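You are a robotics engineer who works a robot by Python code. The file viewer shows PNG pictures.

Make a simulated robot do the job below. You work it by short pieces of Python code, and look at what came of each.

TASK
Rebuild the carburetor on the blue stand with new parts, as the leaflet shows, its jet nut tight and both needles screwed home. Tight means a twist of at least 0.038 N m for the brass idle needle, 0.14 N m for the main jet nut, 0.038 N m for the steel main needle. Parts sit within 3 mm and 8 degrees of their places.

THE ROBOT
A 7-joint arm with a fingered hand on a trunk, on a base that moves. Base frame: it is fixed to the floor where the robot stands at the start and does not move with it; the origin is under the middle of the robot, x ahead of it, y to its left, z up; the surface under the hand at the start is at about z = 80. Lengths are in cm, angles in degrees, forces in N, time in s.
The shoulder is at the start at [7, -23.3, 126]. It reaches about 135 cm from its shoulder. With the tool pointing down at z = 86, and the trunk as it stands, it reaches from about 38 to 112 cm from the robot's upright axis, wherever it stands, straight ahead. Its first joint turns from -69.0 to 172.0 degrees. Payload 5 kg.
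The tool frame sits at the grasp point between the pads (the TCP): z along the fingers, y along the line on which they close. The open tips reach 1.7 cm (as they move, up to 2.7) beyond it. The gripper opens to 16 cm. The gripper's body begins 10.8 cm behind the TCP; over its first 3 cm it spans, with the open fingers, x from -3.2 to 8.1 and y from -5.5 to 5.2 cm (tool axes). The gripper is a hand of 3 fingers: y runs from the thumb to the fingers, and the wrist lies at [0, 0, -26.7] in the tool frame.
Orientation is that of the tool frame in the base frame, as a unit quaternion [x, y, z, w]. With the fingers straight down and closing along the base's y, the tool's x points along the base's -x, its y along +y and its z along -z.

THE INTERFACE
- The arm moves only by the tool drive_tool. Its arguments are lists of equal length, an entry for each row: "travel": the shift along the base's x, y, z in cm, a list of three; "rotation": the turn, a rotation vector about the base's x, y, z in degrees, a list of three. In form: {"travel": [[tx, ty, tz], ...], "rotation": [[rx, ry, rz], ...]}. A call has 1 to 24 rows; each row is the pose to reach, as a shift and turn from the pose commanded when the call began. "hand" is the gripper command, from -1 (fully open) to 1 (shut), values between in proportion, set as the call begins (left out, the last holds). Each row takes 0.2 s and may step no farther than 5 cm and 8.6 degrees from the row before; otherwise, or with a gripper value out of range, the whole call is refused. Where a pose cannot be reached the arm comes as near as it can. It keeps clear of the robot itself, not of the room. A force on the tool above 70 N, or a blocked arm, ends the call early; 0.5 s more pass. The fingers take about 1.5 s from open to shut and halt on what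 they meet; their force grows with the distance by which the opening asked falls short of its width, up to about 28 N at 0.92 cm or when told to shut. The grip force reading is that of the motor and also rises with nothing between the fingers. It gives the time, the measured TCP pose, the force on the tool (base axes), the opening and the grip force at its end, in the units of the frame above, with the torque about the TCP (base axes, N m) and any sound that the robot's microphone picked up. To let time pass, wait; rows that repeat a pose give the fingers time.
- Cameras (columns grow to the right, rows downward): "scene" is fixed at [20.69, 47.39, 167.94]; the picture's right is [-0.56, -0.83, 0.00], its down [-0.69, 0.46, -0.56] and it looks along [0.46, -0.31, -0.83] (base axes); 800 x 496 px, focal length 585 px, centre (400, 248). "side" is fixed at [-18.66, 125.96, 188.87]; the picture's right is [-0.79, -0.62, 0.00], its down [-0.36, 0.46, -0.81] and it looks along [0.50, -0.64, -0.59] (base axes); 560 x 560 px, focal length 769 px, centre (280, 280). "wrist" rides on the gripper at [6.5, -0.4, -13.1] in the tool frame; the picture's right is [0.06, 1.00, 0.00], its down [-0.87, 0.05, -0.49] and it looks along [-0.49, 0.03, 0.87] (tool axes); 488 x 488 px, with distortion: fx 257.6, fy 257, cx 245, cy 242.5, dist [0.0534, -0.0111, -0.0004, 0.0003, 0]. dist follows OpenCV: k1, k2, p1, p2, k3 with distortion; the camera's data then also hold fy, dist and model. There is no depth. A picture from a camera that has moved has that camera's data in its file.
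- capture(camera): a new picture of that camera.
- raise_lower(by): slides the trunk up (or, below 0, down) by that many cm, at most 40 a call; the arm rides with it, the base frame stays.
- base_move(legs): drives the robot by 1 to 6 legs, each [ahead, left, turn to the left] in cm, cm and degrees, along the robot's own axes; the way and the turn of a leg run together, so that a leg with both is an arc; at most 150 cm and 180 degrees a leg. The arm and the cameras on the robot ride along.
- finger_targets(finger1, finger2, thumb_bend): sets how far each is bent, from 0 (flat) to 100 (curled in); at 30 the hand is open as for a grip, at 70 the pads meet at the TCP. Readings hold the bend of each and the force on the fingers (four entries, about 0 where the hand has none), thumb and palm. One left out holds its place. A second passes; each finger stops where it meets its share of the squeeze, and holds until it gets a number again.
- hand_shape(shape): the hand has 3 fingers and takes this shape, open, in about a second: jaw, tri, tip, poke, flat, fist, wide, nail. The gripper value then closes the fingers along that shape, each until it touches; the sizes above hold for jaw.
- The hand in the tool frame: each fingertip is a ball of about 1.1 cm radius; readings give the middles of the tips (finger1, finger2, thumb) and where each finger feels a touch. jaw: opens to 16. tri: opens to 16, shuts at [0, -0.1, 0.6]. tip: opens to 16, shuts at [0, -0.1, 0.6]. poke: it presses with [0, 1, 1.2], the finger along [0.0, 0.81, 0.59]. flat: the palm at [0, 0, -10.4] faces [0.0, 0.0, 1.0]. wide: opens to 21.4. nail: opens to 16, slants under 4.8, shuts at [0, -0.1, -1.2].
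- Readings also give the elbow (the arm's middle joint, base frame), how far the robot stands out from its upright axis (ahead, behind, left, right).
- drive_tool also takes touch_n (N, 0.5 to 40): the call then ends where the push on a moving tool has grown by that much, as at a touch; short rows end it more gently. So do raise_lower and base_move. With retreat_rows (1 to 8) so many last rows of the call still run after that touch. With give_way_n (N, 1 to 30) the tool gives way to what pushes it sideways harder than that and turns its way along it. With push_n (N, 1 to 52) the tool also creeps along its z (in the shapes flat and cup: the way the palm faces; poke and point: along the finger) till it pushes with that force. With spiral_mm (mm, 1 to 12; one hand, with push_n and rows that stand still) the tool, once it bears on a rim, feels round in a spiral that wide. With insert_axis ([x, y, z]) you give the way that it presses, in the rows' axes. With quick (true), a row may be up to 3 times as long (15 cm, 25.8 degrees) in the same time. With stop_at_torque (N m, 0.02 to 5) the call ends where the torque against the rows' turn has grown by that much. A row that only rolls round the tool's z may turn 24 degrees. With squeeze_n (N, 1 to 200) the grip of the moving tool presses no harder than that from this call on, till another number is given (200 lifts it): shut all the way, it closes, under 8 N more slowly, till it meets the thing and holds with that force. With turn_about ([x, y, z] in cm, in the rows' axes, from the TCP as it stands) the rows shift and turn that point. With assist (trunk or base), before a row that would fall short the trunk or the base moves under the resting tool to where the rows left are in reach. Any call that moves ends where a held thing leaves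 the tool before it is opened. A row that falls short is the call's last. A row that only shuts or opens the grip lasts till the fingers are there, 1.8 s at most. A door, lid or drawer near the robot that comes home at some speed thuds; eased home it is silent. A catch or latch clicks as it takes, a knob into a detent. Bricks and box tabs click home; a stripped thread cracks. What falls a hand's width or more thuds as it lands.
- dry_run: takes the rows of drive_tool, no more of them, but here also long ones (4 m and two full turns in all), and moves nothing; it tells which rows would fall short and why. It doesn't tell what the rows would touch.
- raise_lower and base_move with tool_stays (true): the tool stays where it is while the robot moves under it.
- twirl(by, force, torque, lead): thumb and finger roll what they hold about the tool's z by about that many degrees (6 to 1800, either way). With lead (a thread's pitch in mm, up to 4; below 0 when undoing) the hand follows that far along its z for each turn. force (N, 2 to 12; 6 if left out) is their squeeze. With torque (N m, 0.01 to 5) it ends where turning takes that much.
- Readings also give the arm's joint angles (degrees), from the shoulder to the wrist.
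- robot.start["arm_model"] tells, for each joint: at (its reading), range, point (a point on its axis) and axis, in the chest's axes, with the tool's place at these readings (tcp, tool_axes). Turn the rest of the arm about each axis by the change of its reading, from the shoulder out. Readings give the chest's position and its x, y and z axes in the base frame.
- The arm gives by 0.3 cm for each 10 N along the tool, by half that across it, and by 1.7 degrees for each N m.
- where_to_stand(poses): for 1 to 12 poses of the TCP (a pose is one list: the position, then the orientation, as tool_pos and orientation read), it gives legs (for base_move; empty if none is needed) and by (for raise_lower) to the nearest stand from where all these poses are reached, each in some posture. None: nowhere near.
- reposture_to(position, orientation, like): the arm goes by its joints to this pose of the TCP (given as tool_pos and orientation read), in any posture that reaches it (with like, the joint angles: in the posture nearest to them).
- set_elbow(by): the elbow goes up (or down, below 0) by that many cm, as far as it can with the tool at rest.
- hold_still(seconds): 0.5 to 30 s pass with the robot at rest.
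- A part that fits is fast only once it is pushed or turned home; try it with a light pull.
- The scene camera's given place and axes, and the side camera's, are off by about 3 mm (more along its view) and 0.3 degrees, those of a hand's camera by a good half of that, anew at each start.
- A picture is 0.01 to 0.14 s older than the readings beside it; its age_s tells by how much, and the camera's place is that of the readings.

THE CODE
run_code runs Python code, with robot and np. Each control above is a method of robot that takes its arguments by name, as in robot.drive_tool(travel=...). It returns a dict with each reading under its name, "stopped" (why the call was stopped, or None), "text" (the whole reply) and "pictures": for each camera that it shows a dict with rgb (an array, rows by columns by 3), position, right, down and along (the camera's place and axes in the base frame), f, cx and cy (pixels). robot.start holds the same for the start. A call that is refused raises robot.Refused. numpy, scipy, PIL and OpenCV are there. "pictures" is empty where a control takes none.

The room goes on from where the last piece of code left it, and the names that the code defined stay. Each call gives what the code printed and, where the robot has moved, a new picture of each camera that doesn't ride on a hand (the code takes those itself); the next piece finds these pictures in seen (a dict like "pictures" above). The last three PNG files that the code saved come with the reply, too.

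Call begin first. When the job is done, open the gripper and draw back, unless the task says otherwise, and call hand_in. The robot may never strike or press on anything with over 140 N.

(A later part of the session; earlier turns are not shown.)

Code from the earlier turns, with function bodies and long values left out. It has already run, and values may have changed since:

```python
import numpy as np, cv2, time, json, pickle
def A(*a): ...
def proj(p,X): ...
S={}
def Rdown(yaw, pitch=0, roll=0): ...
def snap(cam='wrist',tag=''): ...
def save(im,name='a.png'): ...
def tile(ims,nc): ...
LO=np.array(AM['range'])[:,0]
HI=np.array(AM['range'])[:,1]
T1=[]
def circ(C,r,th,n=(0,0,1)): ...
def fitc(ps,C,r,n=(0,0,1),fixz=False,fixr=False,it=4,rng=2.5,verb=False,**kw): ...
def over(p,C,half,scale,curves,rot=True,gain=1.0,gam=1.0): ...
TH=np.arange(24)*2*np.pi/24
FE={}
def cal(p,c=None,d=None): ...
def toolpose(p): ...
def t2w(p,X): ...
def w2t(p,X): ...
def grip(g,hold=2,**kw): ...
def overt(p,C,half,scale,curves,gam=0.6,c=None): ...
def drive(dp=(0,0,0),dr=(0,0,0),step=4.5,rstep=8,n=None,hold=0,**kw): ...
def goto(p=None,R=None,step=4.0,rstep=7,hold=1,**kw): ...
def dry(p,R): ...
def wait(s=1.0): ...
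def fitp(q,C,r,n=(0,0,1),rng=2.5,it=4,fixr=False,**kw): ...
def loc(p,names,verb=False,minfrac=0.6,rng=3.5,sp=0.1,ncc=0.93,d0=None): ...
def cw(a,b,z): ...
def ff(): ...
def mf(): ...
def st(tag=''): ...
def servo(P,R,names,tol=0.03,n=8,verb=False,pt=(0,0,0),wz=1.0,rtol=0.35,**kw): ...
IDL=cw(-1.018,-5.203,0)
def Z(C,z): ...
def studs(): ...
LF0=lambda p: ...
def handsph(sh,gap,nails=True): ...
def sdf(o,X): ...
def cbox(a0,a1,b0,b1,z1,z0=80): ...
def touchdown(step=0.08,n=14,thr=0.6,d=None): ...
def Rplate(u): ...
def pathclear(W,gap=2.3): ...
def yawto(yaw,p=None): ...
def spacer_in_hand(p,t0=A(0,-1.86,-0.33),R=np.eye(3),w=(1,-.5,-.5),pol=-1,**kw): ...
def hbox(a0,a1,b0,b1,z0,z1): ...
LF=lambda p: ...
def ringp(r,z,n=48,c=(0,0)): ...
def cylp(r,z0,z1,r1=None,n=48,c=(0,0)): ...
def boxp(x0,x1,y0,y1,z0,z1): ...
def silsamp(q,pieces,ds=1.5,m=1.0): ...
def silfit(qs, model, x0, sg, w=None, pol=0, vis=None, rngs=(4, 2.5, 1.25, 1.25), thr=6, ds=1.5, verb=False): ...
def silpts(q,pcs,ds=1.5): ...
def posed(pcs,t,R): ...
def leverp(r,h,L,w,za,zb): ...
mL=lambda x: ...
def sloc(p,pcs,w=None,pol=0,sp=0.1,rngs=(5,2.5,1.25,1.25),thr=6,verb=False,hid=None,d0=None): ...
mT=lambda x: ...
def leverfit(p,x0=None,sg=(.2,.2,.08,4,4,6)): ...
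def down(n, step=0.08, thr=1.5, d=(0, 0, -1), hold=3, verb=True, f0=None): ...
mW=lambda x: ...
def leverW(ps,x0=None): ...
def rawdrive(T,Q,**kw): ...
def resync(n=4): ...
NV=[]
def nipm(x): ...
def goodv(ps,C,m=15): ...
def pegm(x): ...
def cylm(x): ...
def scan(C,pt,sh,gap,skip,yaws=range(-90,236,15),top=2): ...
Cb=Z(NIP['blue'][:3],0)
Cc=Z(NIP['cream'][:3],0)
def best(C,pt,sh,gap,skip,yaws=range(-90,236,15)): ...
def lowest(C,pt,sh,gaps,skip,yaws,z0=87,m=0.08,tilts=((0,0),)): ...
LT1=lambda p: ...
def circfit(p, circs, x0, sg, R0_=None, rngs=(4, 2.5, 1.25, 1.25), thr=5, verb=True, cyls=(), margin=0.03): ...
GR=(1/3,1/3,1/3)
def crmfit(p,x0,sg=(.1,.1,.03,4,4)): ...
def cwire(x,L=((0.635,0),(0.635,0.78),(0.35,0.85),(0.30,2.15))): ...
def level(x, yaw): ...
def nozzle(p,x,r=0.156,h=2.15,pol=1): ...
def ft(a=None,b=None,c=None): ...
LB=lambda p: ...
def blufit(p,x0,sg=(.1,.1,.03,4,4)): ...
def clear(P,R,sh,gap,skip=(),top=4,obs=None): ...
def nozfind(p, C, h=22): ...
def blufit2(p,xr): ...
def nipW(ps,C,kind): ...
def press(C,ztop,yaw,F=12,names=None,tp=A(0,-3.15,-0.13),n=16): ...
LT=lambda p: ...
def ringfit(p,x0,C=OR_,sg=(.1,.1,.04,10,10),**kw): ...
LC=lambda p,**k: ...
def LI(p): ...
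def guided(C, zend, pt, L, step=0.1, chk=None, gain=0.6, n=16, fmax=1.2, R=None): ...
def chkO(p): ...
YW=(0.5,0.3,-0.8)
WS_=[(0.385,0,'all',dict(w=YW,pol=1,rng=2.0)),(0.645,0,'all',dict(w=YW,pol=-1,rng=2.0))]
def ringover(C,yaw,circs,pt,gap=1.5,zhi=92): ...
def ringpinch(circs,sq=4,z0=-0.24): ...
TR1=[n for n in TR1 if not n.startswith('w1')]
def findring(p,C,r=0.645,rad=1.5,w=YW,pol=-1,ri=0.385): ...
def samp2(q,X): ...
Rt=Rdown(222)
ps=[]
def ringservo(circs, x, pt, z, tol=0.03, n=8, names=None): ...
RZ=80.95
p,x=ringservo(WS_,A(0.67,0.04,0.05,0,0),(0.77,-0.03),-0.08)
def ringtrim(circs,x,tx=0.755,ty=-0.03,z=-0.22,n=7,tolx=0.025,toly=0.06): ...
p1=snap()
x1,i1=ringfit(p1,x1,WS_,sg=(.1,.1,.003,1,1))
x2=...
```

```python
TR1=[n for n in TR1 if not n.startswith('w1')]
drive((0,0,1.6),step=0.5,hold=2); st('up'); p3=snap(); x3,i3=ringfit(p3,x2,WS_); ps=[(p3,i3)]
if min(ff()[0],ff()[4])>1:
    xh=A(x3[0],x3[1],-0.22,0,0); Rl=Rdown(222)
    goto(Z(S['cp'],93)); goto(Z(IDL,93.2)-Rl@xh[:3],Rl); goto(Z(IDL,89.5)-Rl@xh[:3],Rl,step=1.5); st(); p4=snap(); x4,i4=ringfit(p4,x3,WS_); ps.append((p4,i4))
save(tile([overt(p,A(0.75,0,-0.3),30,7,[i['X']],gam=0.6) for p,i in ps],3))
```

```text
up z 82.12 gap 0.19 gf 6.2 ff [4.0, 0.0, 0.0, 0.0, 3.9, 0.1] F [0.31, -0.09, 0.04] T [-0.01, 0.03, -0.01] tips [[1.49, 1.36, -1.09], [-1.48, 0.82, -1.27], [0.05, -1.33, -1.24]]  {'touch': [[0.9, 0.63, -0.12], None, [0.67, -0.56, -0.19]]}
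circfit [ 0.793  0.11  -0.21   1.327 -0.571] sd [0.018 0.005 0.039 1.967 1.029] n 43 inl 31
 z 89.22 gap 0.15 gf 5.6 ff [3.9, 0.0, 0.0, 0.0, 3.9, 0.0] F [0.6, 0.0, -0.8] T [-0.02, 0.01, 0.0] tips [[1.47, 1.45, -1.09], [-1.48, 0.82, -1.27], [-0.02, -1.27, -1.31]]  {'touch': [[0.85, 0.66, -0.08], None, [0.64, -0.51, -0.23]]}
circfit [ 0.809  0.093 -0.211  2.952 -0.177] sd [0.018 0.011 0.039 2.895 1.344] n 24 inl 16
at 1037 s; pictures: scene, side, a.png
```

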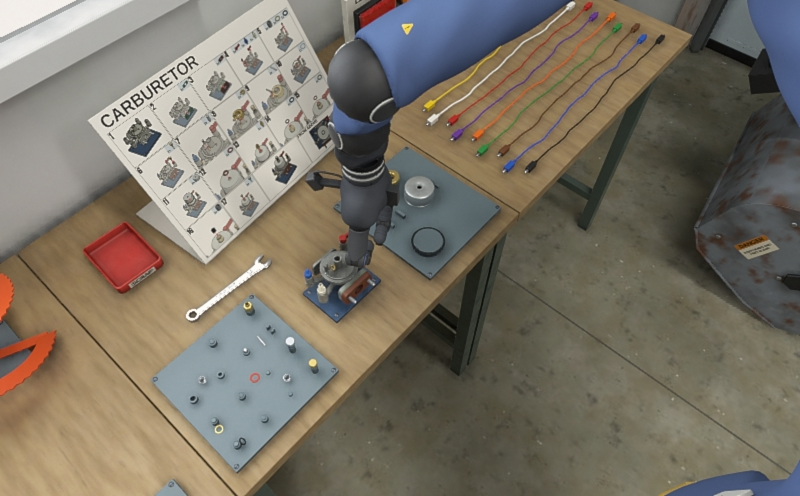

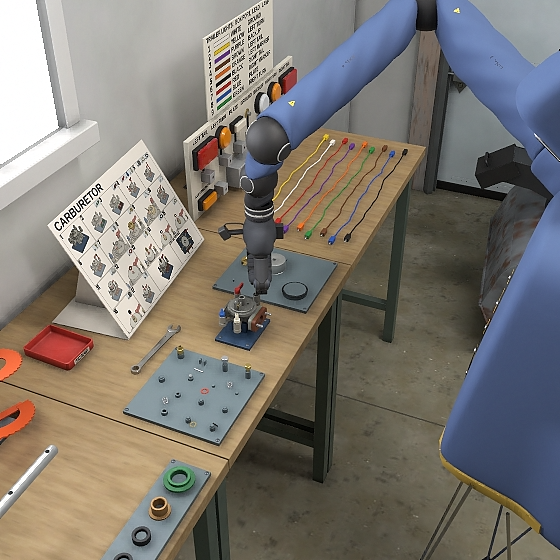

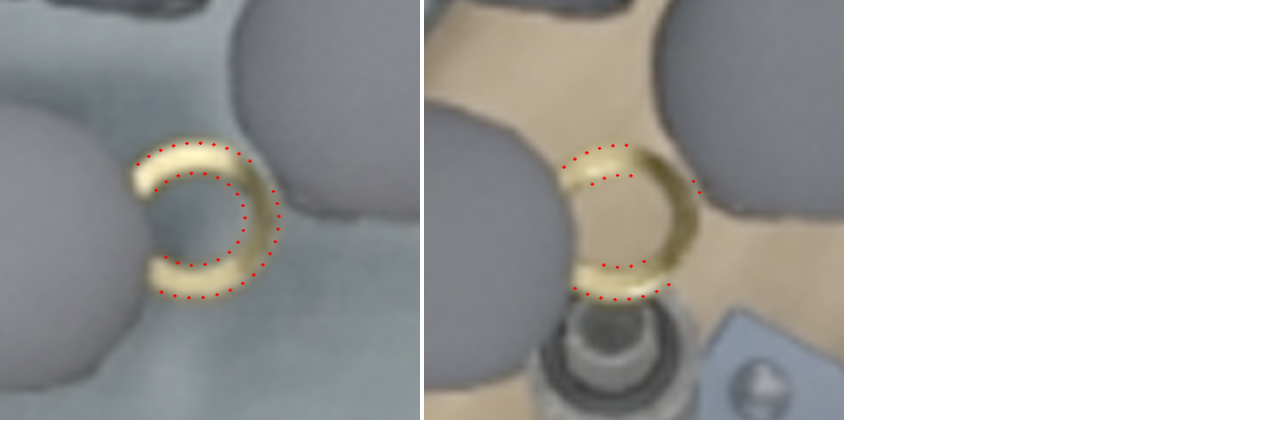

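```python
WS2=[(0.40,0,'all',dict(w=None,rng=1.5)),(0.63,0,'all',dict(w=None,rng=1.5))]
goto(Z(IDL,88.1)-Rl@A(0.81,0.14,-0.21),Rl,step=0.7)
p=snap(); xa,ia=ringfit(p,A(0.81,0.14,-0.21,0,0),WS_,sg=(.1,.1,.01,6,6)); xb,ib=ringfit(p,xa,WS2,sg=(.1,.1,.01,6,6))
xh=(xa+xb)/2
p=servo(Z(IDL,87.8),Rl,LC,pt=xh[:3],tol=0.025,wz=0.4,n=5); xa,ia=ringfit(p,xh,WS_,sg=(.1,.1,.01,6,6)); xb,ib=ringfit(p,xa,WS2,sg=(.1,.1,.01,6,6)); st()
save(tile([over(p,Z(IDL,87.5),30,9,[circ(Z(IDL,87.51),0.281,TH),t2w(p,i['X'])],gam=0.7) for i in(ia,ib)],2))
```

```text
circfit [ 0.808  0.103 -0.21   7.038 -1.181] sd [0.007 0.009 0.01  2.714 1.402] n 29 inl 24
circfit [ 0.812  0.108 -0.21   6.655 -3.469] sd [0.006 0.005 0.01  2.311 1.3  ] n 41 inl 32
servo end [ 0.037 -0.016  0.033] [-0.057 -0.051 -0.157] it 5 n 13
circfit [ 0.823  0.064 -0.21   0.269  0.358] sd [0.006 0.006 0.01  2.082 1.041] n 38 inl 31
circfit [ 0.827  0.063 -0.21  -0.534 -1.49 ] sd [0.006 0.005 0.01  2.199 1.112] n 41 inl 31
 z 87.53 gap 0.1 gf 5.7 ff [4.3, 0.1, 0.0, 0.0, 4.2, 0.1] F [0.0, -0.3, -0.2] T [0.01, 0.01, -0.01] tips [[1.46, 1.39, -1.06], [-1.48, 0.82, -1.27], [-0.02, -1.27, -1.31]]  {'touch': [[0.85, 0.61, -0.07], None, [0.63, -0.55, -0.07]]}
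at 1041 s; pictures: scene, side, a.png
```

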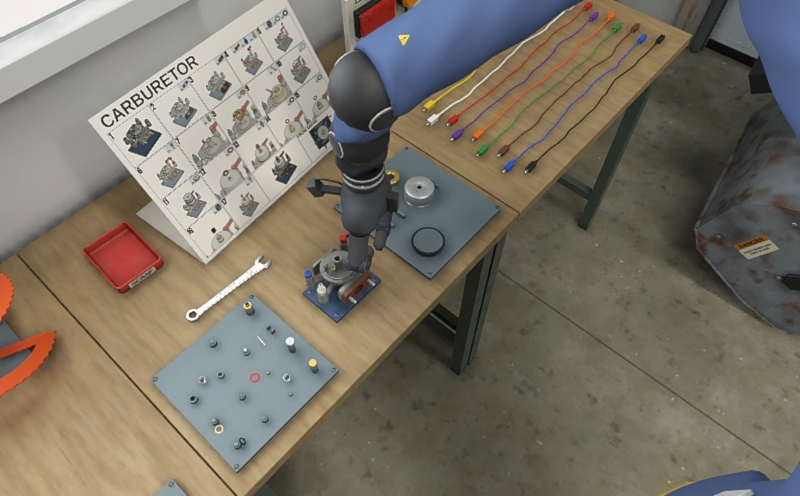

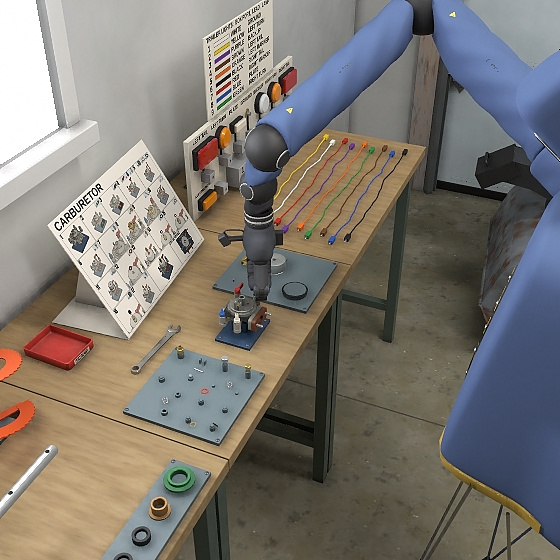

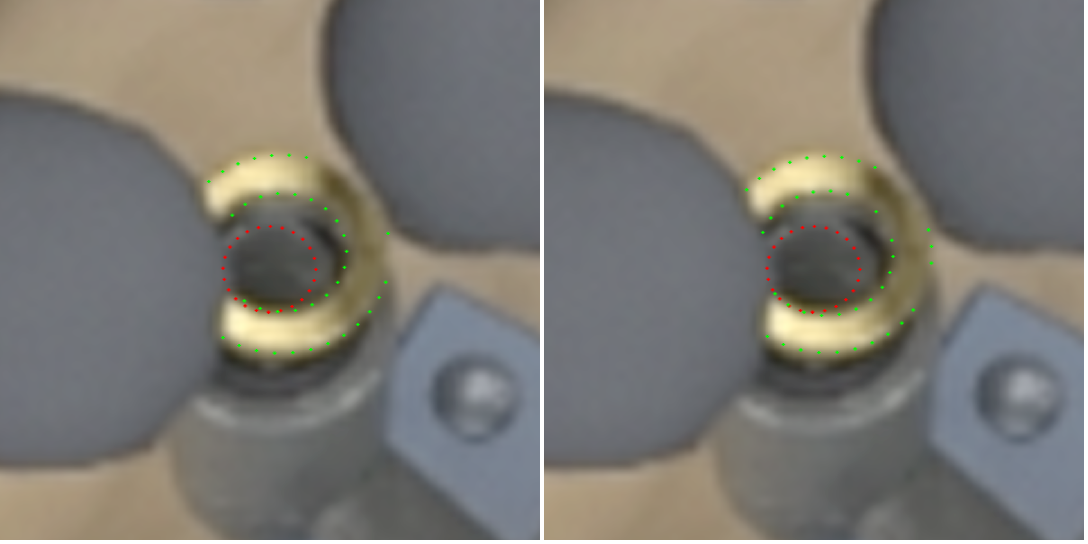

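```python
def guided2(C,zend,fit,L,step=0.1,gain=0.7,n=14,fmax=1.2,tiltmax=14):
    f0=A([ff()[k] for k in(0,1,4)]); log=[]; x=None
    for i in range(n):
        p=snap(); L(p); x,inf=fit(p,x); p['fit']=inf; X=t2w(p,x[:3]); e=(A(C)-X)*A(1,1,0); f=A([ff()[k] for k in(0,1,4)]); log.append(p)
        print('z %.2f'%X[2],'e',e[:2].round(3),'x',x.round(2),'ff',f,'gap',S['r']['finger_gap'],'F',mf(),S['r'].get('sound') or '')
        if X[2]<zend+0.03 or np.linalg.norm(x[3:5])>tiltmax or abs(f-f0).max()>fmax: break
        dz=min(step,max(0.05,X[2]-zend))*(1 if np.linalg.norm(e)<0.045 or i%3==2 else 0.2)
        drive(e*gain*(np.linalg.norm(e)>0.015)+A(0,0,-dz),hold=1)
    return log
def fitW(p,x):
    x=A(0.8,0.06,-0.16,0,0) if x is None else A(x[0],x[1],-0.16,0,0); return ringfit(p,x,WS_,sg=(.1,.1,.005,8,8),verb=False)
lg=guided2(IDL,87.17,fitW,LC,0.11)
save(tile([over(p,Z(IDL,87.3),30,5,[t2w(p,p['fit']['X'])],gam=0.7) for p in lg[-8:]],4))
```

```text
z 87.71 e [ 0.077 -0.044] x [ 0.8   0.06 -0.16 -1.12  0.65] ff [4.3 0.1 4.2] gap 0.1 F [0.0, -0.3, -0.2] 
z 87.72 e [ 0.047 -0.002] x [ 0.8   0.06 -0.16 -0.83 -0.07] ff [4.2 0.  4.2] gap 0.1 F [-0.1, 0.3, -0.8] 
z 87.72 e [ 0.044 -0.   ] x [ 0.8   0.06 -0.16  0.31 -0.41] ff [4.2 0.  4.3] gap 0.1 F [-0.6, 0.4, -0.1] 
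z 87.57 e [-0.043  0.043] x [ 0.8   0.08 -0.16 -2.04  0.1 ] ff [4.2 0.  4.3] gap 0.1 F [-0.1, 0.5, 0.5] 
z 87.59 e [-0.037  0.039] x [ 0.8   0.06 -0.16 -1.74  0.3 ] ff [4.2 0.  4.2] gap 0.1 F [-0.1, 0.0, 0.8] 
z 87.57 e [-0.021 -0.064] x [ 0.8   0.07 -0.16 -0.24  0.32] ff [4.2 0.  4.2] gap 0.1 F [-0.1, 0.4, 0.1] 
z 87.49 e [ 0.047 -0.057] x [ 0.8   0.07 -0.16  0.01  0.07] ff [4.3 0.  4.2] gap 0.1 F [-0.4, 0.1, 0.8] 
z 87.44 e [-0.001  0.029] x [ 0.8   0.07 -0.16  0.54 -1.08] ff [4.2 0.  4.2] gap 0.1 F [0.2, 0.5, 0.3] 
z 87.42 e [-0.006  0.038] x [ 0.79  0.05 -0.16  2.11  0.05] ff [4.2 0.1 4.6] gap 0.1 F [0.0, 1.0, 0.2] 
z 87.24 e [-0.011 -0.038] x [ 0.77  0.03 -0.16  8.07 -4.09] ff [4.2 0.1 5.1] gap 0.1 F [-1.2, 0.9, 1.0] 
z 87.25 e [-0.049 -0.012] x [ 0.79  0.05 -0.16  5.33 -2.61] ff [4.4 0.1 4.9] gap 0.1 F [-0.2, 0.7, -0.1] 
z 87.25 e [-0.036 -0.013] x [ 0.78  0.04 -0.16  7.66 -3.68] ff [4.5 0.  4.9] gap 0.1 F [0.1, -0.3, 1.2] 
z 87.23 e [0.029 0.041] x [ 0.79  0.06 -0.16  1.39 -1.41] ff [5.7 0.1 5.1] gap 0.1 F [0.9, 1.3, 3.0]
at 1048 s; pictures: scene, side, a.png
```

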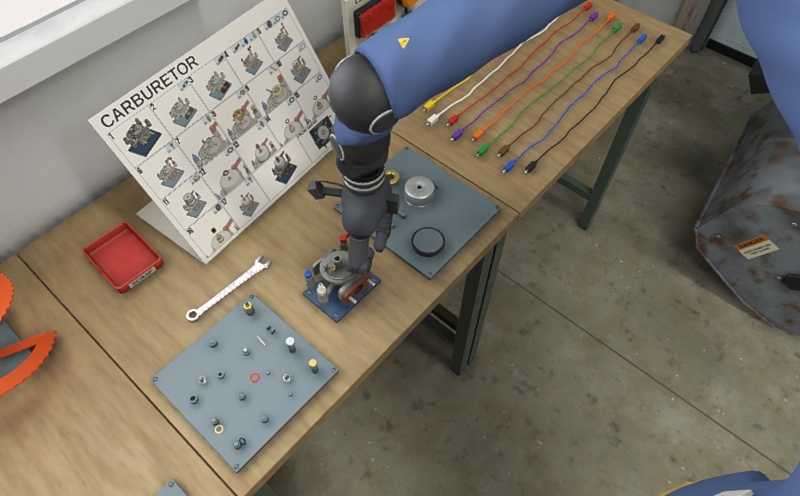

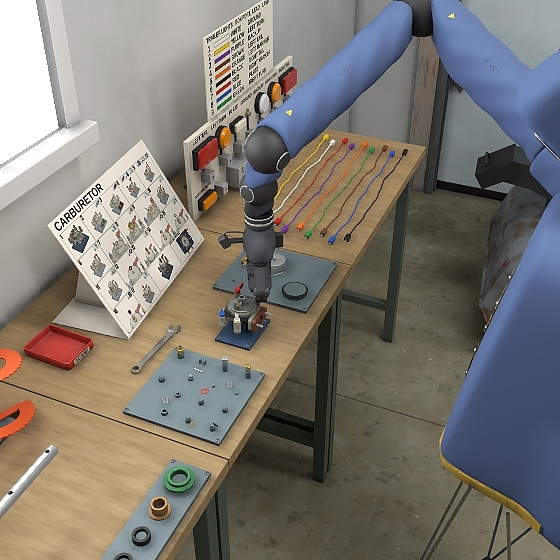

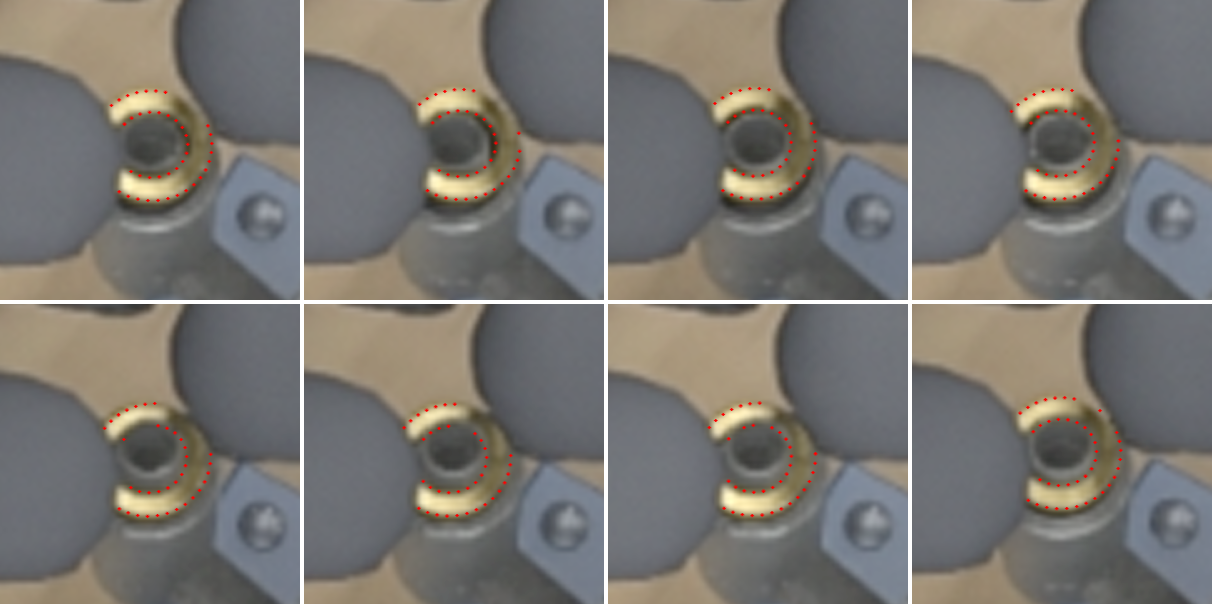

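```python
drive((0,0,0.06),hold=1); grip(1.4,hold=4,squeeze_n=12); st('open'); p1=snap(); LC(p1)
drive((0,0,3.0),step=0.5,hold=1); p2=snap(); LC(p2)
goto(Z(S['cp'],93)); goto(cw(-3.0,-6,92.5),Rdown(200,25)); p3=snap(); LC(p3)
print(fitc([p1,p2,p3],Z(IDL,87.15),0.645,w=YW,pol=-1,verb=True)[:3]-IDL)
save(tile([over(p,Z(IDL,87.2),26,8,[circ(Z(IDL,87.15),0.645,TH)],gam=0.7) for p in(p1,p2,p3)],3))
```

```text
open z 86.87 gap 1.38 gf 0.0 ff [0.0, 0.0, 0.0, 0.1, 0.0, 0.1] F [0.37, 0.17, 0.66] T [0.0, 0.02, 0.0] tips [[1.46, 1.79, -1.2], [-1.48, 1.79, -1.21], [0.07, -1.85, -1.32]]  
[68.956 22.166 86.983  0.656] n 82 med 0.181
[-0.082 -0.024 86.983]
at 1054 s; pictures: scene, side, a.png
```

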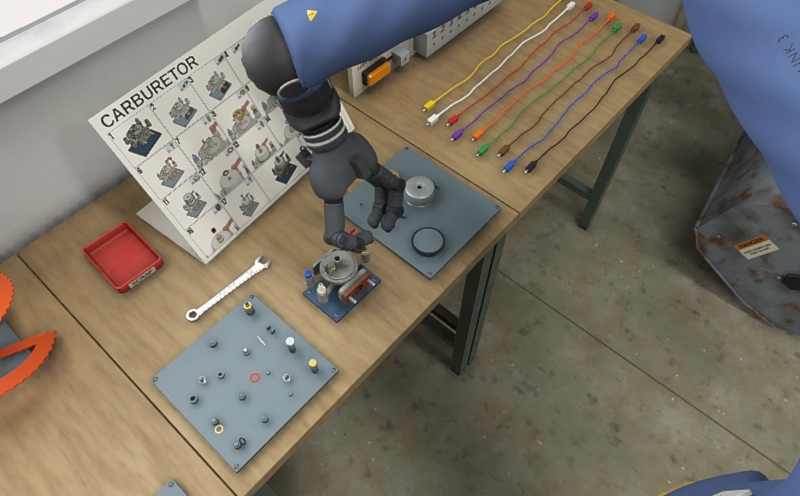

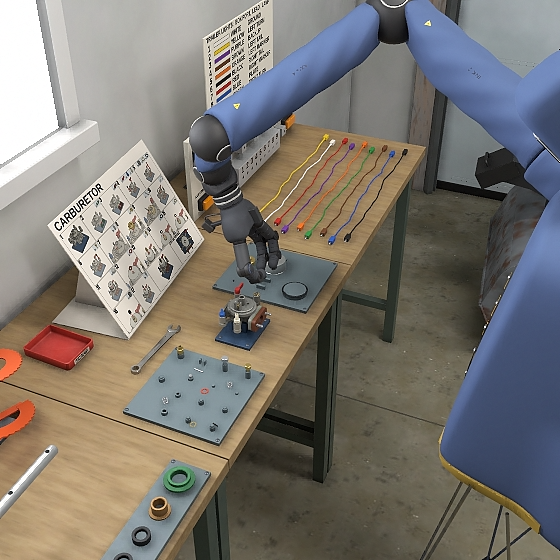

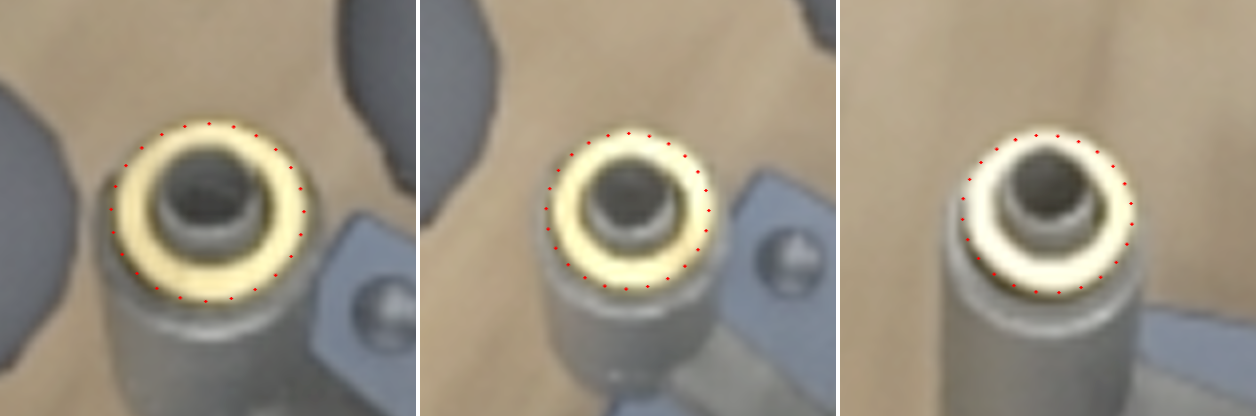

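```python
SP1=cw(4.08,26.59,0); SP2=cw(-5.55,17.65,0); ps_=A(0.78,0,-0.15)
print('sp1',best(Z(SP1,80.9),ps_,'nail',1.3,('tray1','bench','sp1'),range(-90,236,10)))
print('sp2',best(Z(SP2,80.9),ps_,'nail',1.3,('tray1','bench','sp2'),range(-90,236,10)))
ims=[]
for C in(Z(SP1,81.4),Z(SP2,81.4)):
    ps=goodv(NV+list(T1),C); ps=sorted(ps,key=lambda p:-np.linalg.norm(proj(cal(p),C+A(0,0,.5))-proj(cal(p),C-A(0,0,.5))))[:4]
    for p in ps:
        D=np.linalg.norm(cal(p)['position']-C); h=1.2*257/D*1.15; ims.append(over(p,C,h,150/h,[circ(Z(C,81.85),0.52,TH),circ(Z(C,80.9),0.52,TH)],gam=0.8))
save(tile(ims,4))
```

```text
sp1 -90:0.28p1 -80:0.14bH -70:-0.18bH -60:-0.47bH -50:-0.67bH -40:-0.74bH -30:-0.69bH -20:-0.63bH -10:-0.38bH 0:-0.21cH 10:-0.44cH 20:-0.54cH 30:-0.51cH 40:-0.43cH 50:-0.17cH 60:-0.14cH 70:-0.49cH 80:-0.72cH 90:-0.76cH 100:-0.76cH 110:-0.71cH 120:-0.31cH 130:-0.54bH 140:-0.64bH 150:-0.64bH 160:-0.53bH 170:-0.31bH 180:-0.36cH 190:-0.58cH 200:-0.65bH 210:-0.78bH 220:-0.78bH 230:-0.77bH
sp2 -90:-1.11steelN -80:-0.43steelN -70:-0.28p4 -60:-0.24p4 -50:-0.15brassN -40:-0.86brassN -30:-1.63brassN -20:-1.59brassN -10:-0.86brassN 0:-0.64p4 10:-0.57p4 20:-0.23p4 30:-0.96steelN 40:-1.81steelN 50:-1.49steelN 60:-0.65steelN 70:-0.38p7 80:-0.11p7 90:-0.04p4 100:-0.29p4 110:-0.41p4 120:-0.64p7 130:-0.65p7 140:-0.68brassN 150:-1.43brassN 160:-1.58brassN 170:-0.81brassN 180:-0.77brassN 190:-1.44brassN 200:-1.50brassN 210:-0.89brassN 220:-1.50steelN 230:-1.29steelN
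at 1054 s; pictures: a.png
```

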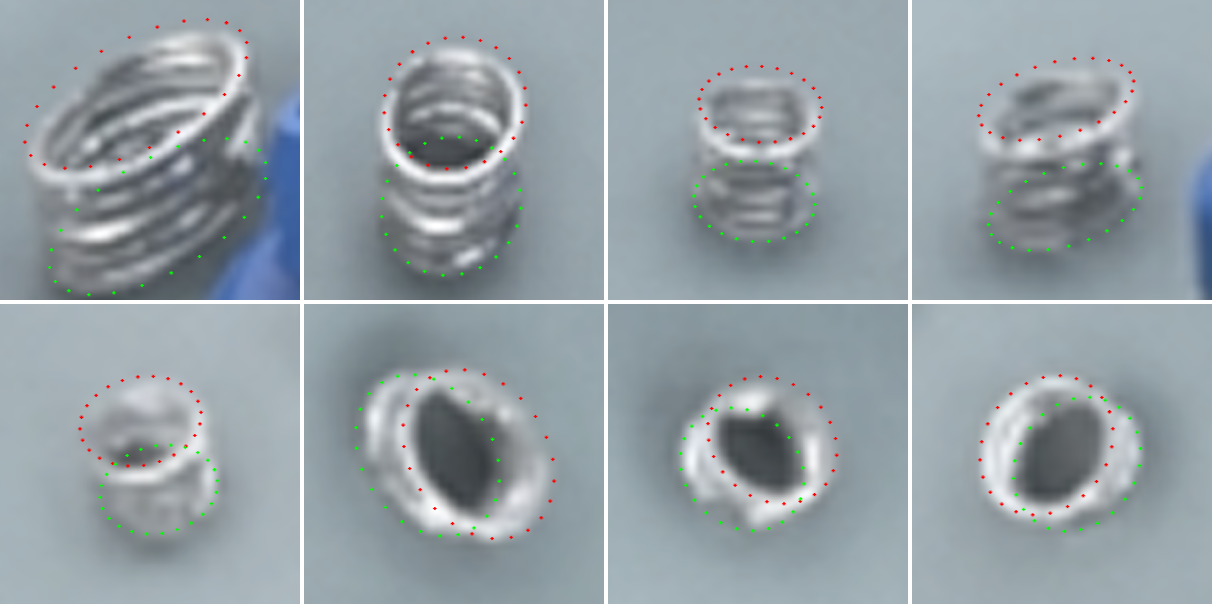

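```python
print(LO,HI,S['r']['joint angles'])
pm_=A(-0.78,0,-0.15)
print('sp1',best(Z(SP1,80.9),ps_,'nail',1.2,('tray1','bench','sp1'),range(245,286,5)))
print('sp1 m',best(Z(SP1,80.9),pm_,'nail',1.2,('tray1','bench','sp1'),range(-70,276,10)))
print('sp2 m',best(Z(SP2,80.9),pm_,'nail',1.2,('tray1','bench','sp2'),range(-70,276,10)))
goto(Z(S['cp'],94),Rdown(200)); goto(Z(SP1,92),Rdown(230)); print(S['r']['joint angles'])
for y in(255,262,270): print(y,dry(Z(SP1,81)-Rdown(y)@ps_,Rdown(y))[:200])
```

```text
[ -66.  -23. -147.    2.  -84. -115. -172.] [170. 147. 147. 144.  84. 115. 172.] [117.5, 9.7, -126.6, 93.3, -73.4, 46.1, -127.7]
sp1 245:-0.25bH 250:-0.03bH 255:0.20bH 260:0.13p1 265:0.17p1 270:0.30p1 275:0.29bH 280:0.13bH 285:-0.03bH
sp1 m -70:0.43cH -60:0.73cH -50:0.26cH -40:-0.21cH -30:-0.64cH -20:-0.76cH -10:-0.76cH 0:-0.75cH 10:-0.71bH 20:-0.62bH 30:-0.41bH 40:-0.36cH 50:-0.48cH 60:-0.52cH 70:-0.47cH 80:-0.28cH 90:-0.56bH 100:-0.78bH 110:-0.78bH 120:-0.78bH 130:-0.59bH 140:-0.25bH 150:-0.03bH 160:-0.36bH 170:-0.55bH 180:-0.63bH 190:-0.62bH 200:-0.48bH 210:-0.23bH 220:-0.45cH 230:-0.59cH 240:-0.64cH 250:-0.61cH 260:-0.44cH 270:-0.18cH
sp2 m -70:-0.51p7 -60:-0.29p7 -50:-0.13p4 -40:-0.24p4 -30:-0.24p4 -20:-0.87brassN -10:-1.59brassN 0:-1.63brassN 10:-0.87brassN 20:-0.65p7 30:-0.60p7 40:-0.30p7 50:-1.08steelN 60:-1.90steelN 70:-1.38steelN 80:-0.54steelN 90:-0.51p7 100:-0.49p7 110:-0.40brassN 120:-0.90brassN 130:-1.50brassN 140:-1.44brassN 150:-0.78brassN 160:-0.81brassN 170:-1.58brassN 180:-1.45brassN 190:-0.75steelN 200:-1.48steelN 210:-1.50steelN 220:-0.68steelN 230:-0.99steelN 240:-1.54steelN 250:-1.14steelN 260:-0.60p4 270:-0.58p7
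[117.3, -10.8, -115.4, 88.0, -59.7, 27.6, -130.2]
255 every row is in reach
fingertips at the last pose, as now bent (base frame): [[67.8, 54.5, 82.0], [67.0, 51.6, 82.0], [63.8, 54.0, 82.1]]
262 every row is in reach
fingertips at the last pose, as now bent (base frame): [[67.7, 54.7, 82.0], [67.3, 51.7, 82.0], [63.9, 53.7, 82.1]]
270 every row is in reach
fingertips at the last pose, as now bent (base frame): [[67.7, 54.9, 82.0], [67.7, 51.9, 82.0], [64.0, 53.4, 82.1]]
at 1059 s; pictures: scene, side
```

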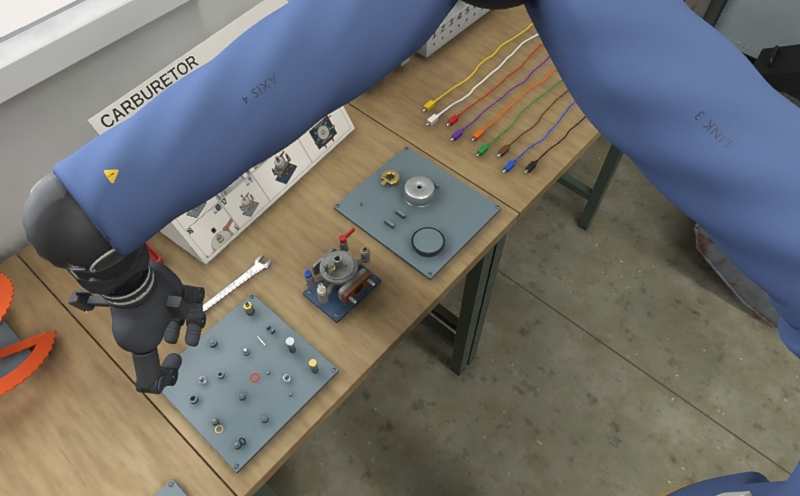

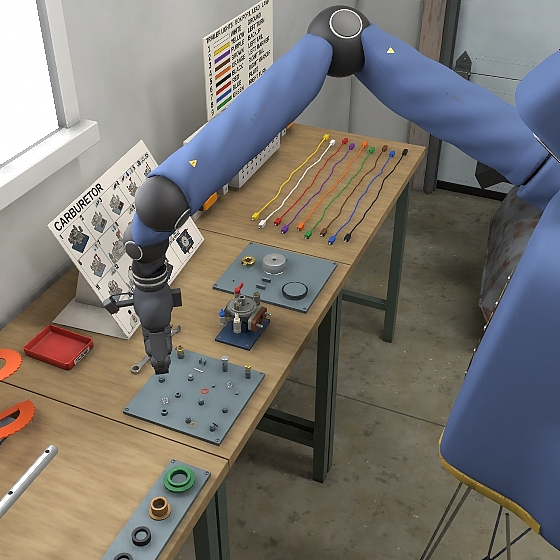

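```python
grip(1.3); Rg=Rdown(266); ps_=A(0.78,-0.01,-0.15)
goto(Z(SP1,88)-Rg@ps_,Rg); goto(Z(SP1,84.5)-Rg@ps_,Rg,step=1.5); print(S['r']['joint angles'])
p=servo(Z(SP1,83.3),Rg,LT,pt=ps_,tol=0.05,wz=0.5); loc(p,TR1,verb=True)
for n,C,r in(('cH_i',Z(Cc,81.66),0.42),('bH_i',Z(Cb,81.68),0.32)):
    y,g=fitp(cal(p),C,r,pol=1); print(n,y-np.r_[C,r],g)
save(over(p,Z(SP1,81.5),80,6,[circ(Z(SP1,81.76),0.52,TH),circ(Z(SP1,80.9),0.52,TH),circ(Z(Cc,81.66),0.42,TH),circ(Z(Cb,81.68),0.32,TH)],gam=0.9))
```

```text
[116.0, -13.4, -123.7, 89.3, -49.9, 25.9, -161.9]
servo end [ 0.109  0.027 -0.033] [ 0.015  0.202 -0.356] it 8 n 5
loc [ 0.091  0.044  0.062  0.014  0.038 -0.068] sd [0.015 0.013 0.009] t1s0:0.04 t1s1:0.19 red_i:0.16 red_o:0.06 w2_o:0.06
cH_i [ 0.021  0.023  0.    -0.014] 0.96875
bH_i [ 0.009  0.091  0.    -0.022] 0.6875
at 1067 s; pictures: scene, side, a.png
```

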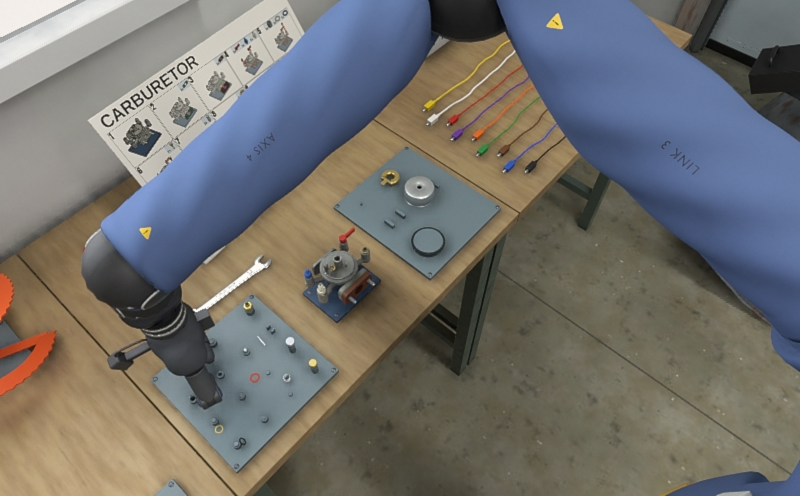

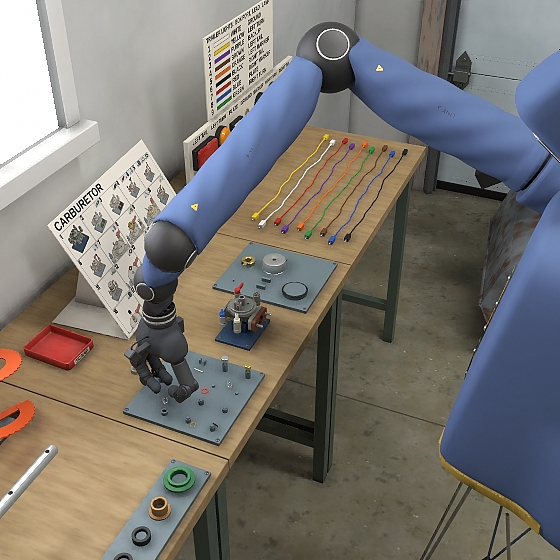

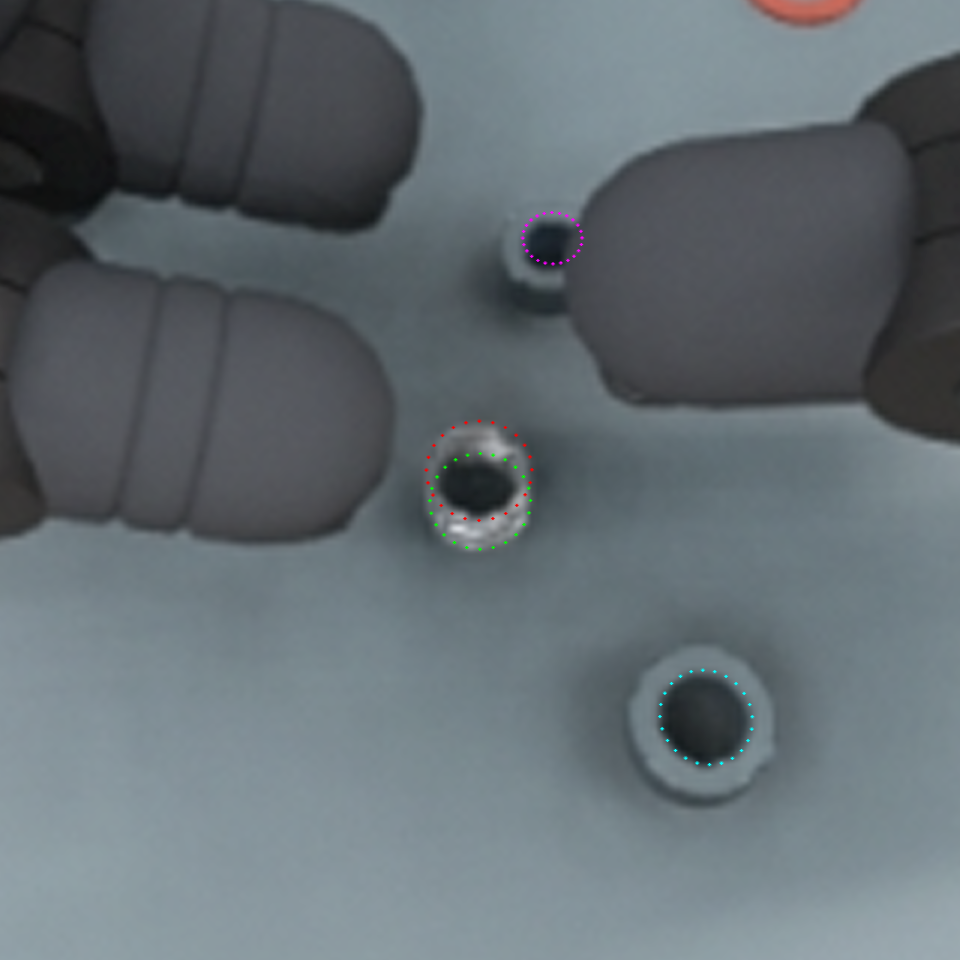

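```python
FE['cH_i']=dict(x=np.r_[Z(Cc,81.62)+A(0.01,0.01,0),0.406],kw=dict(pol=1)); TR1.append('cH_i')
SPR=[(0.52,0.87,'far',dict(w=None,rng=1.5)),(0.52,0.02,'near',dict(w=None,rng=1.5)),(0.40,0.87,'near',dict(w=GR,pol=1,rng=1.5)),(0.40,0.02,'far',dict(w=GR,pol=1,rng=1.5))]
def sprfit(p,x0,sg=(.1,.1,.01,2,2),**kw): return circfit(p,SPR,x0,sg,rngs=(1.5,1.5,1.25),cyls=[(0.52,0.1,0.8,dict(w=None,rng=1.5))],**kw)
Rg=Rdown(263)
p=servo(Z(SP1,82.4),Rg,LT,pt=ps_,tol=0.04,wz=0.5,n=5); x0=np.r_[w2t(p,Z(SP1,80.9)),0,0]; print(x0); xs,is_=sprfit(p,x0)
drive((0,0,-1.1),step=0.3,hold=1); st()
p=servo(Z(SP1,81.15),Rg,LT,pt=ps_,tol=0.035,wz=0.5,n=5); st(); x0=np.r_[w2t(p,Z(SP1,80.9)),0,0]; print(x0); xs,is_=sprfit(p,x0)
r=touchdown(0.06,7,0.4); st('td'); p1=snap(); x1,i1=sprfit(p1,A(xs[0],xs[1],-0.15,0,0))
save(tile([overt(q,A(0.75,0,-0.6),34,8,[i['X']],gam=0.7) for q,i in((p,is_),(p1,i1))],2))
```

```text
servo end [-0.002 -0.023 -0.025] [-0.066  0.184  0.084] it 3 n 5
[ 0.754 -0.014  1.375  0.     0.   ]
circfit [ 0.747  0.018  1.375 -0.97  -3.844] sd [0.008 0.007 0.01  0.611 0.619] n 51 inl 39
 z 81.3 gap 1.3 gf 0.2 ff [0.0, 0.0, 0.0, 0.0, 0.0, 0.0] F [-0.5, 0.2, 0.3] T [-0.03, 0.01, 0.01] tips [[1.5, 1.7, -1.22], [-1.48, 1.79, -1.21], [0.1, -1.78, -1.32]]  
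servo end [ 0.006 -0.015  0.021] [-0.091  0.157  0.119] it 2 n 5
 z 80.96 gap 1.3 gf 0.2 ff [0.0, 0.0, 0.0, 0.0, 0.0, 0.1] F [0.0, -0.2, 0.0] T [0.0, -0.03, -0.01] tips [[1.5, 1.7, -1.22], [-1.48, 1.79, -1.21], [0.1, -1.78, -1.32]]  
[ 0.765 -0.003  0.079  0.     0.   ]
circfit [ 0.734  0.017  0.076 -0.296 -5.827] sd [0.007 0.007 0.01  0.625 0.555] n 51 inl 42
td z 80.77 gap 1.28 gf 0.1 ff [0.0, 0.1, 0.0, 0.0, 1.2, 0.0] F [0.1, 0.6, 0.9] T [0.01, -0.02, -0.03] tips [[1.5, 1.7, -1.22], [-1.49, 1.72, -1.19], [0.1, -1.78, -1.32]]  {'touch': [None, None, [-0.05, -1.73, -0.11]]}
circfit [ 0.762  0.076 -0.152 -1.107 -5.336] sd [0.008 0.007 0.01  0.595 0.593] n 54 inl 39
at 1074 s; pictures: scene, side, a.png
```

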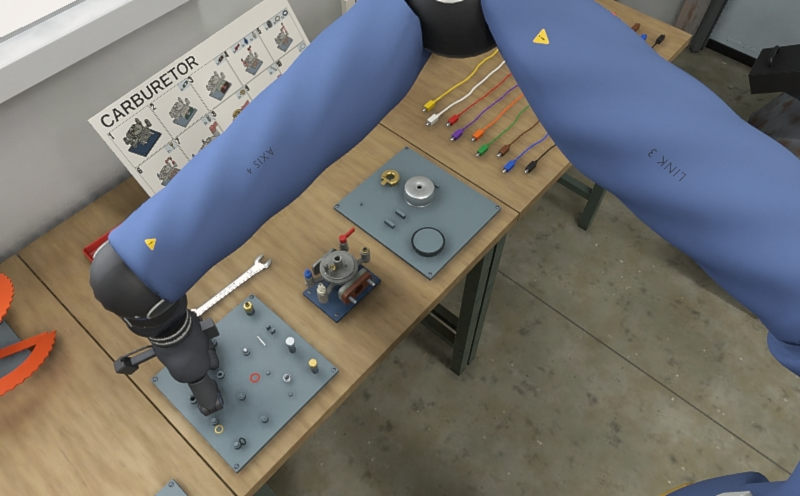

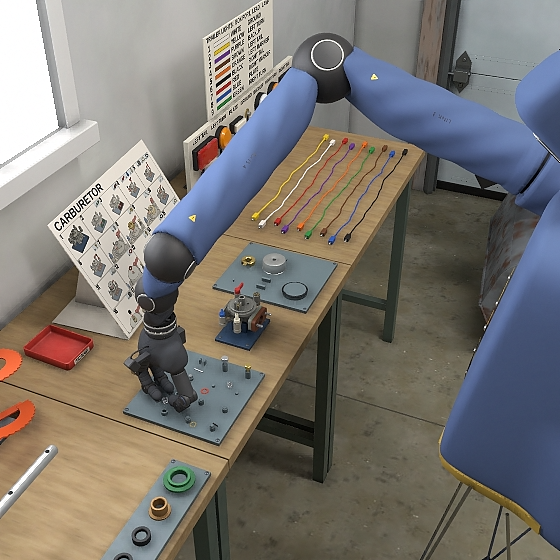

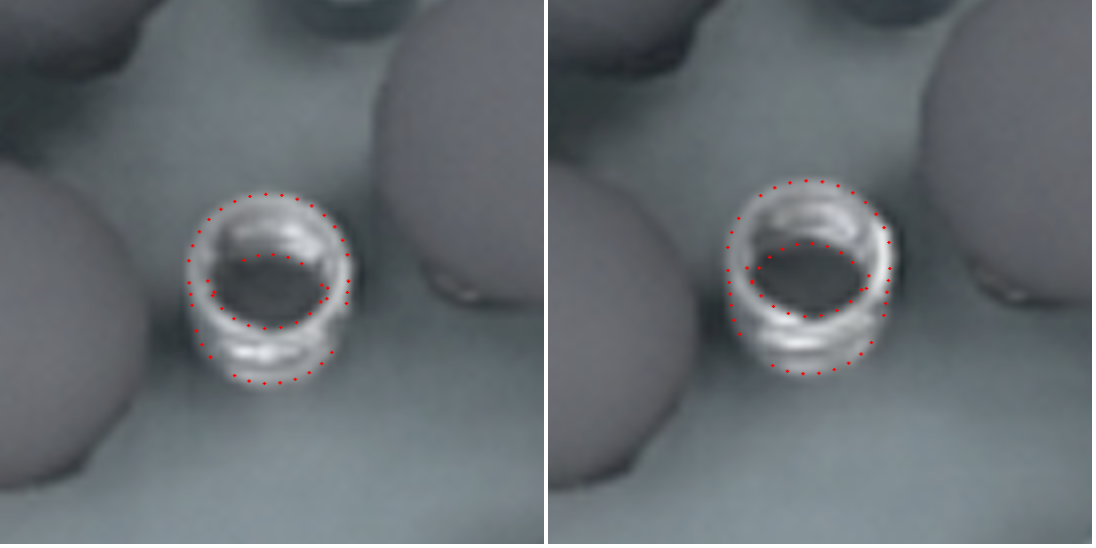

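```python
SPR=[(0.52,0.79,'far',dict(w=None,rng=1.5)),(0.52,0.06,'near',dict(w=None,rng=1.5)),(0.40,0.79,'near',dict(w=GR,pol=1,rng=1.5)),(0.40,0.10,'far',dict(w=GR,pol=1,rng=1.5))]
x1,i1=sprfit(p1,A(0.78,0.07,-0.15,0,0))
drive(S['cR']@A(0.01,0.06,-0.02),hold=1); p1=snap(); x1,i1=sprfit(p1,A(0.78,0.02,-0.15,0,0)); st()
grip(0.8,hold=3); st('0.8'); p2=snap(); x2,i2=sprfit(p2,x1)
grip(0.34,hold=4); st('0.34'); p3=snap(); x3,i3=sprfit(p3,x2,sg=(.1,.1,.01,5,5))
save(tile([overt(q,A(0.75,0,-0.6),28,7,[i['X']],gam=0.7) for q,i in((p1,i1),(p2,i2),(p3,i3))],3))
```

```text
circfit [ 0.749  0.079 -0.155 -1.339 -4.355] sd [0.008 0.007 0.01  0.716 0.654] n 53 inl 35
circfit [ 0.749 -0.04  -0.155 -0.305 -3.708] sd [0.008 0.006 0.01  0.604 0.653] n 56 inl 41
 z 80.63 gap 1.33 gf 0.1 ff [0.2, 0.2, 0.0, 0.1, 0.6, 0.1] F [0.3, -0.7, 0.7] T [-0.03, -0.01, -0.01] tips [[1.5, 1.7, -1.22], [-1.49, 1.72, -1.19], [0.02, -1.9, -1.29]]  {'touch': [None, None, [0.01, -1.91, -0.1]]}
0.8 z 80.62 gap 0.63 gf 11.9 ff [2.5, 0.0, 0.1, 0.0, 2.4, 0.1] F [0.19, 0.16, 0.38] T [-0.02, 0.01, 0.0] tips [[1.51, 1.3, -1.18], [-1.52, 1.24, -1.37], [0.06, -1.34, -1.49]] stopped in row 1: the held thing left the tool; the commanded pose is now the measured one {'touch': [[1.01, 0.47, -0.58], None, [0.6, -0.43, -0.63]]}
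circfit [ 0.753  0.051 -0.155 -1.175 -2.495] sd [0.009 0.007 0.01  0.848 0.757] n 37 inl 27
0.34 z 80.66 gap 0.32 gf 0.9 ff [1.4, 0.0, 0.0, 0.0, 1.4, 0.0] F [0.06, 0.0, 1.05] T [-0.02, 0.02, 0.02] tips [[1.51, 1.3, -1.18], [-1.53, 1.13, -1.16], [0.01, -1.34, -1.35]]  {'touch': [[0.94, 0.57, -0.96], None, [0.56, -0.53, -1.03]]}
circfit [ 0.735  0.046 -0.157 -2.661 -4.858] sd [0.008 0.01  0.01  0.893 0.589] n 36 inl 23
at 1077 s; pictures: scene, side, a.png
```

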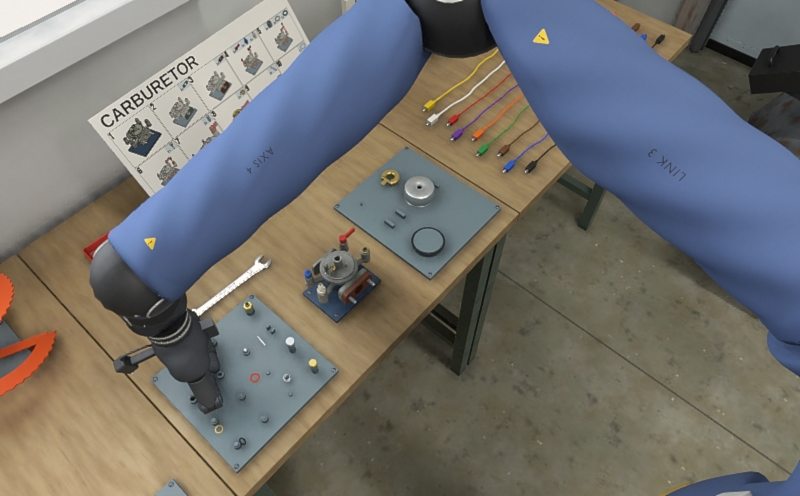

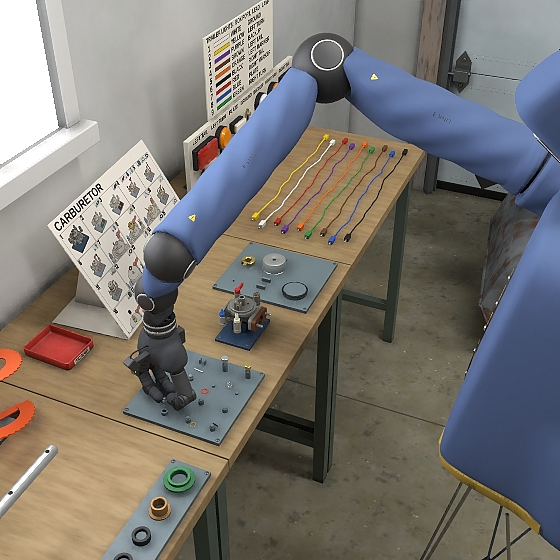

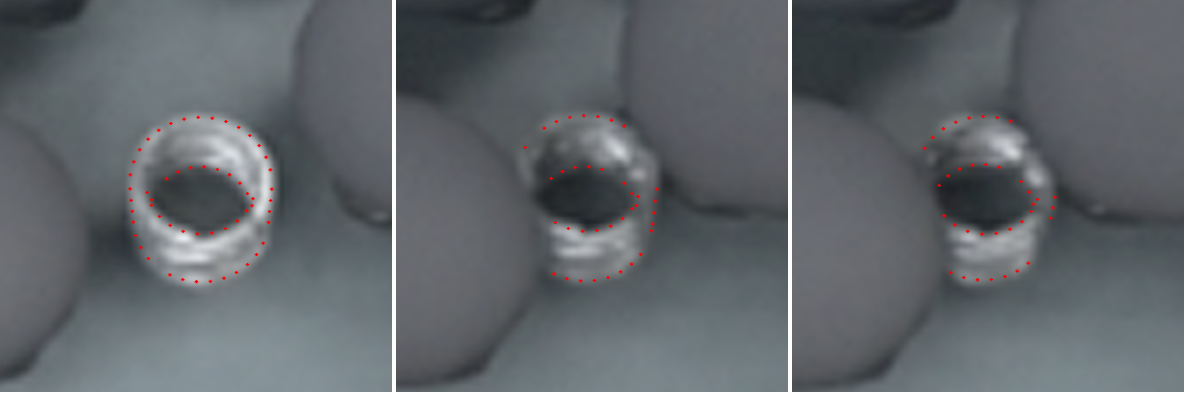

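```python
drive((0,0,1.5),step=0.3,hold=2); st('up'); p4=snap(); x4,i4=sprfit(p4,x3,sg=(.1,.1,.01,6,6))
wait(1.5); st('w'); p5=snap(); x5,i5=sprfit(p5,x4,sg=(.1,.1,.01,6,6))
save(tile([overt(q,A(0.75,0,-0.6),28,7,[i['X']],gam=0.7) for q,i in((p3,i3),(p4,i4),(p5,i5))],3))
```

```text
up z 82.25 gap 0.32 gf 0.8 ff [0.6, 0.0, 0.0, 0.1, 0.6, 0.0] F [0.46, 0.31, 0.26] T [0.0, 0.01, 0.03] tips [[1.51, 1.3, -1.18], [-1.53, 1.13, -1.16], [0.01, -1.34, -1.35]]  {'touch': [[1.03, 0.47, -0.42], None, [0.72, -0.53, -0.31]]}
circfit [ 0.739  0.079 -0.157 -0.027  0.983] sd [0.008 0.008 0.01  0.981 1.41 ] n 23 inl 16
w z 82.24 gap 0.32 gf 0.9 ff [0.6, 0.0, 0.0, 0.0, 0.6, 0.0] F [-0.03, 0.34, -0.14] T [0.0, 0.01, 0.0] tips [[1.51, 1.3, -1.18], [-1.53, 1.13, -1.16], [0.01, -1.34, -1.35]]  {'touch': [[1.08, 0.51, -0.37], None, [0.72, -0.52, -0.28]]}
circfit [ 0.739  0.081 -0.157 -0.537  1.273] sd [0.009 0.009 0.01  1.523 2.025] n 19 inl 14
at 1080 s; pictures: scene, side, a.png
```

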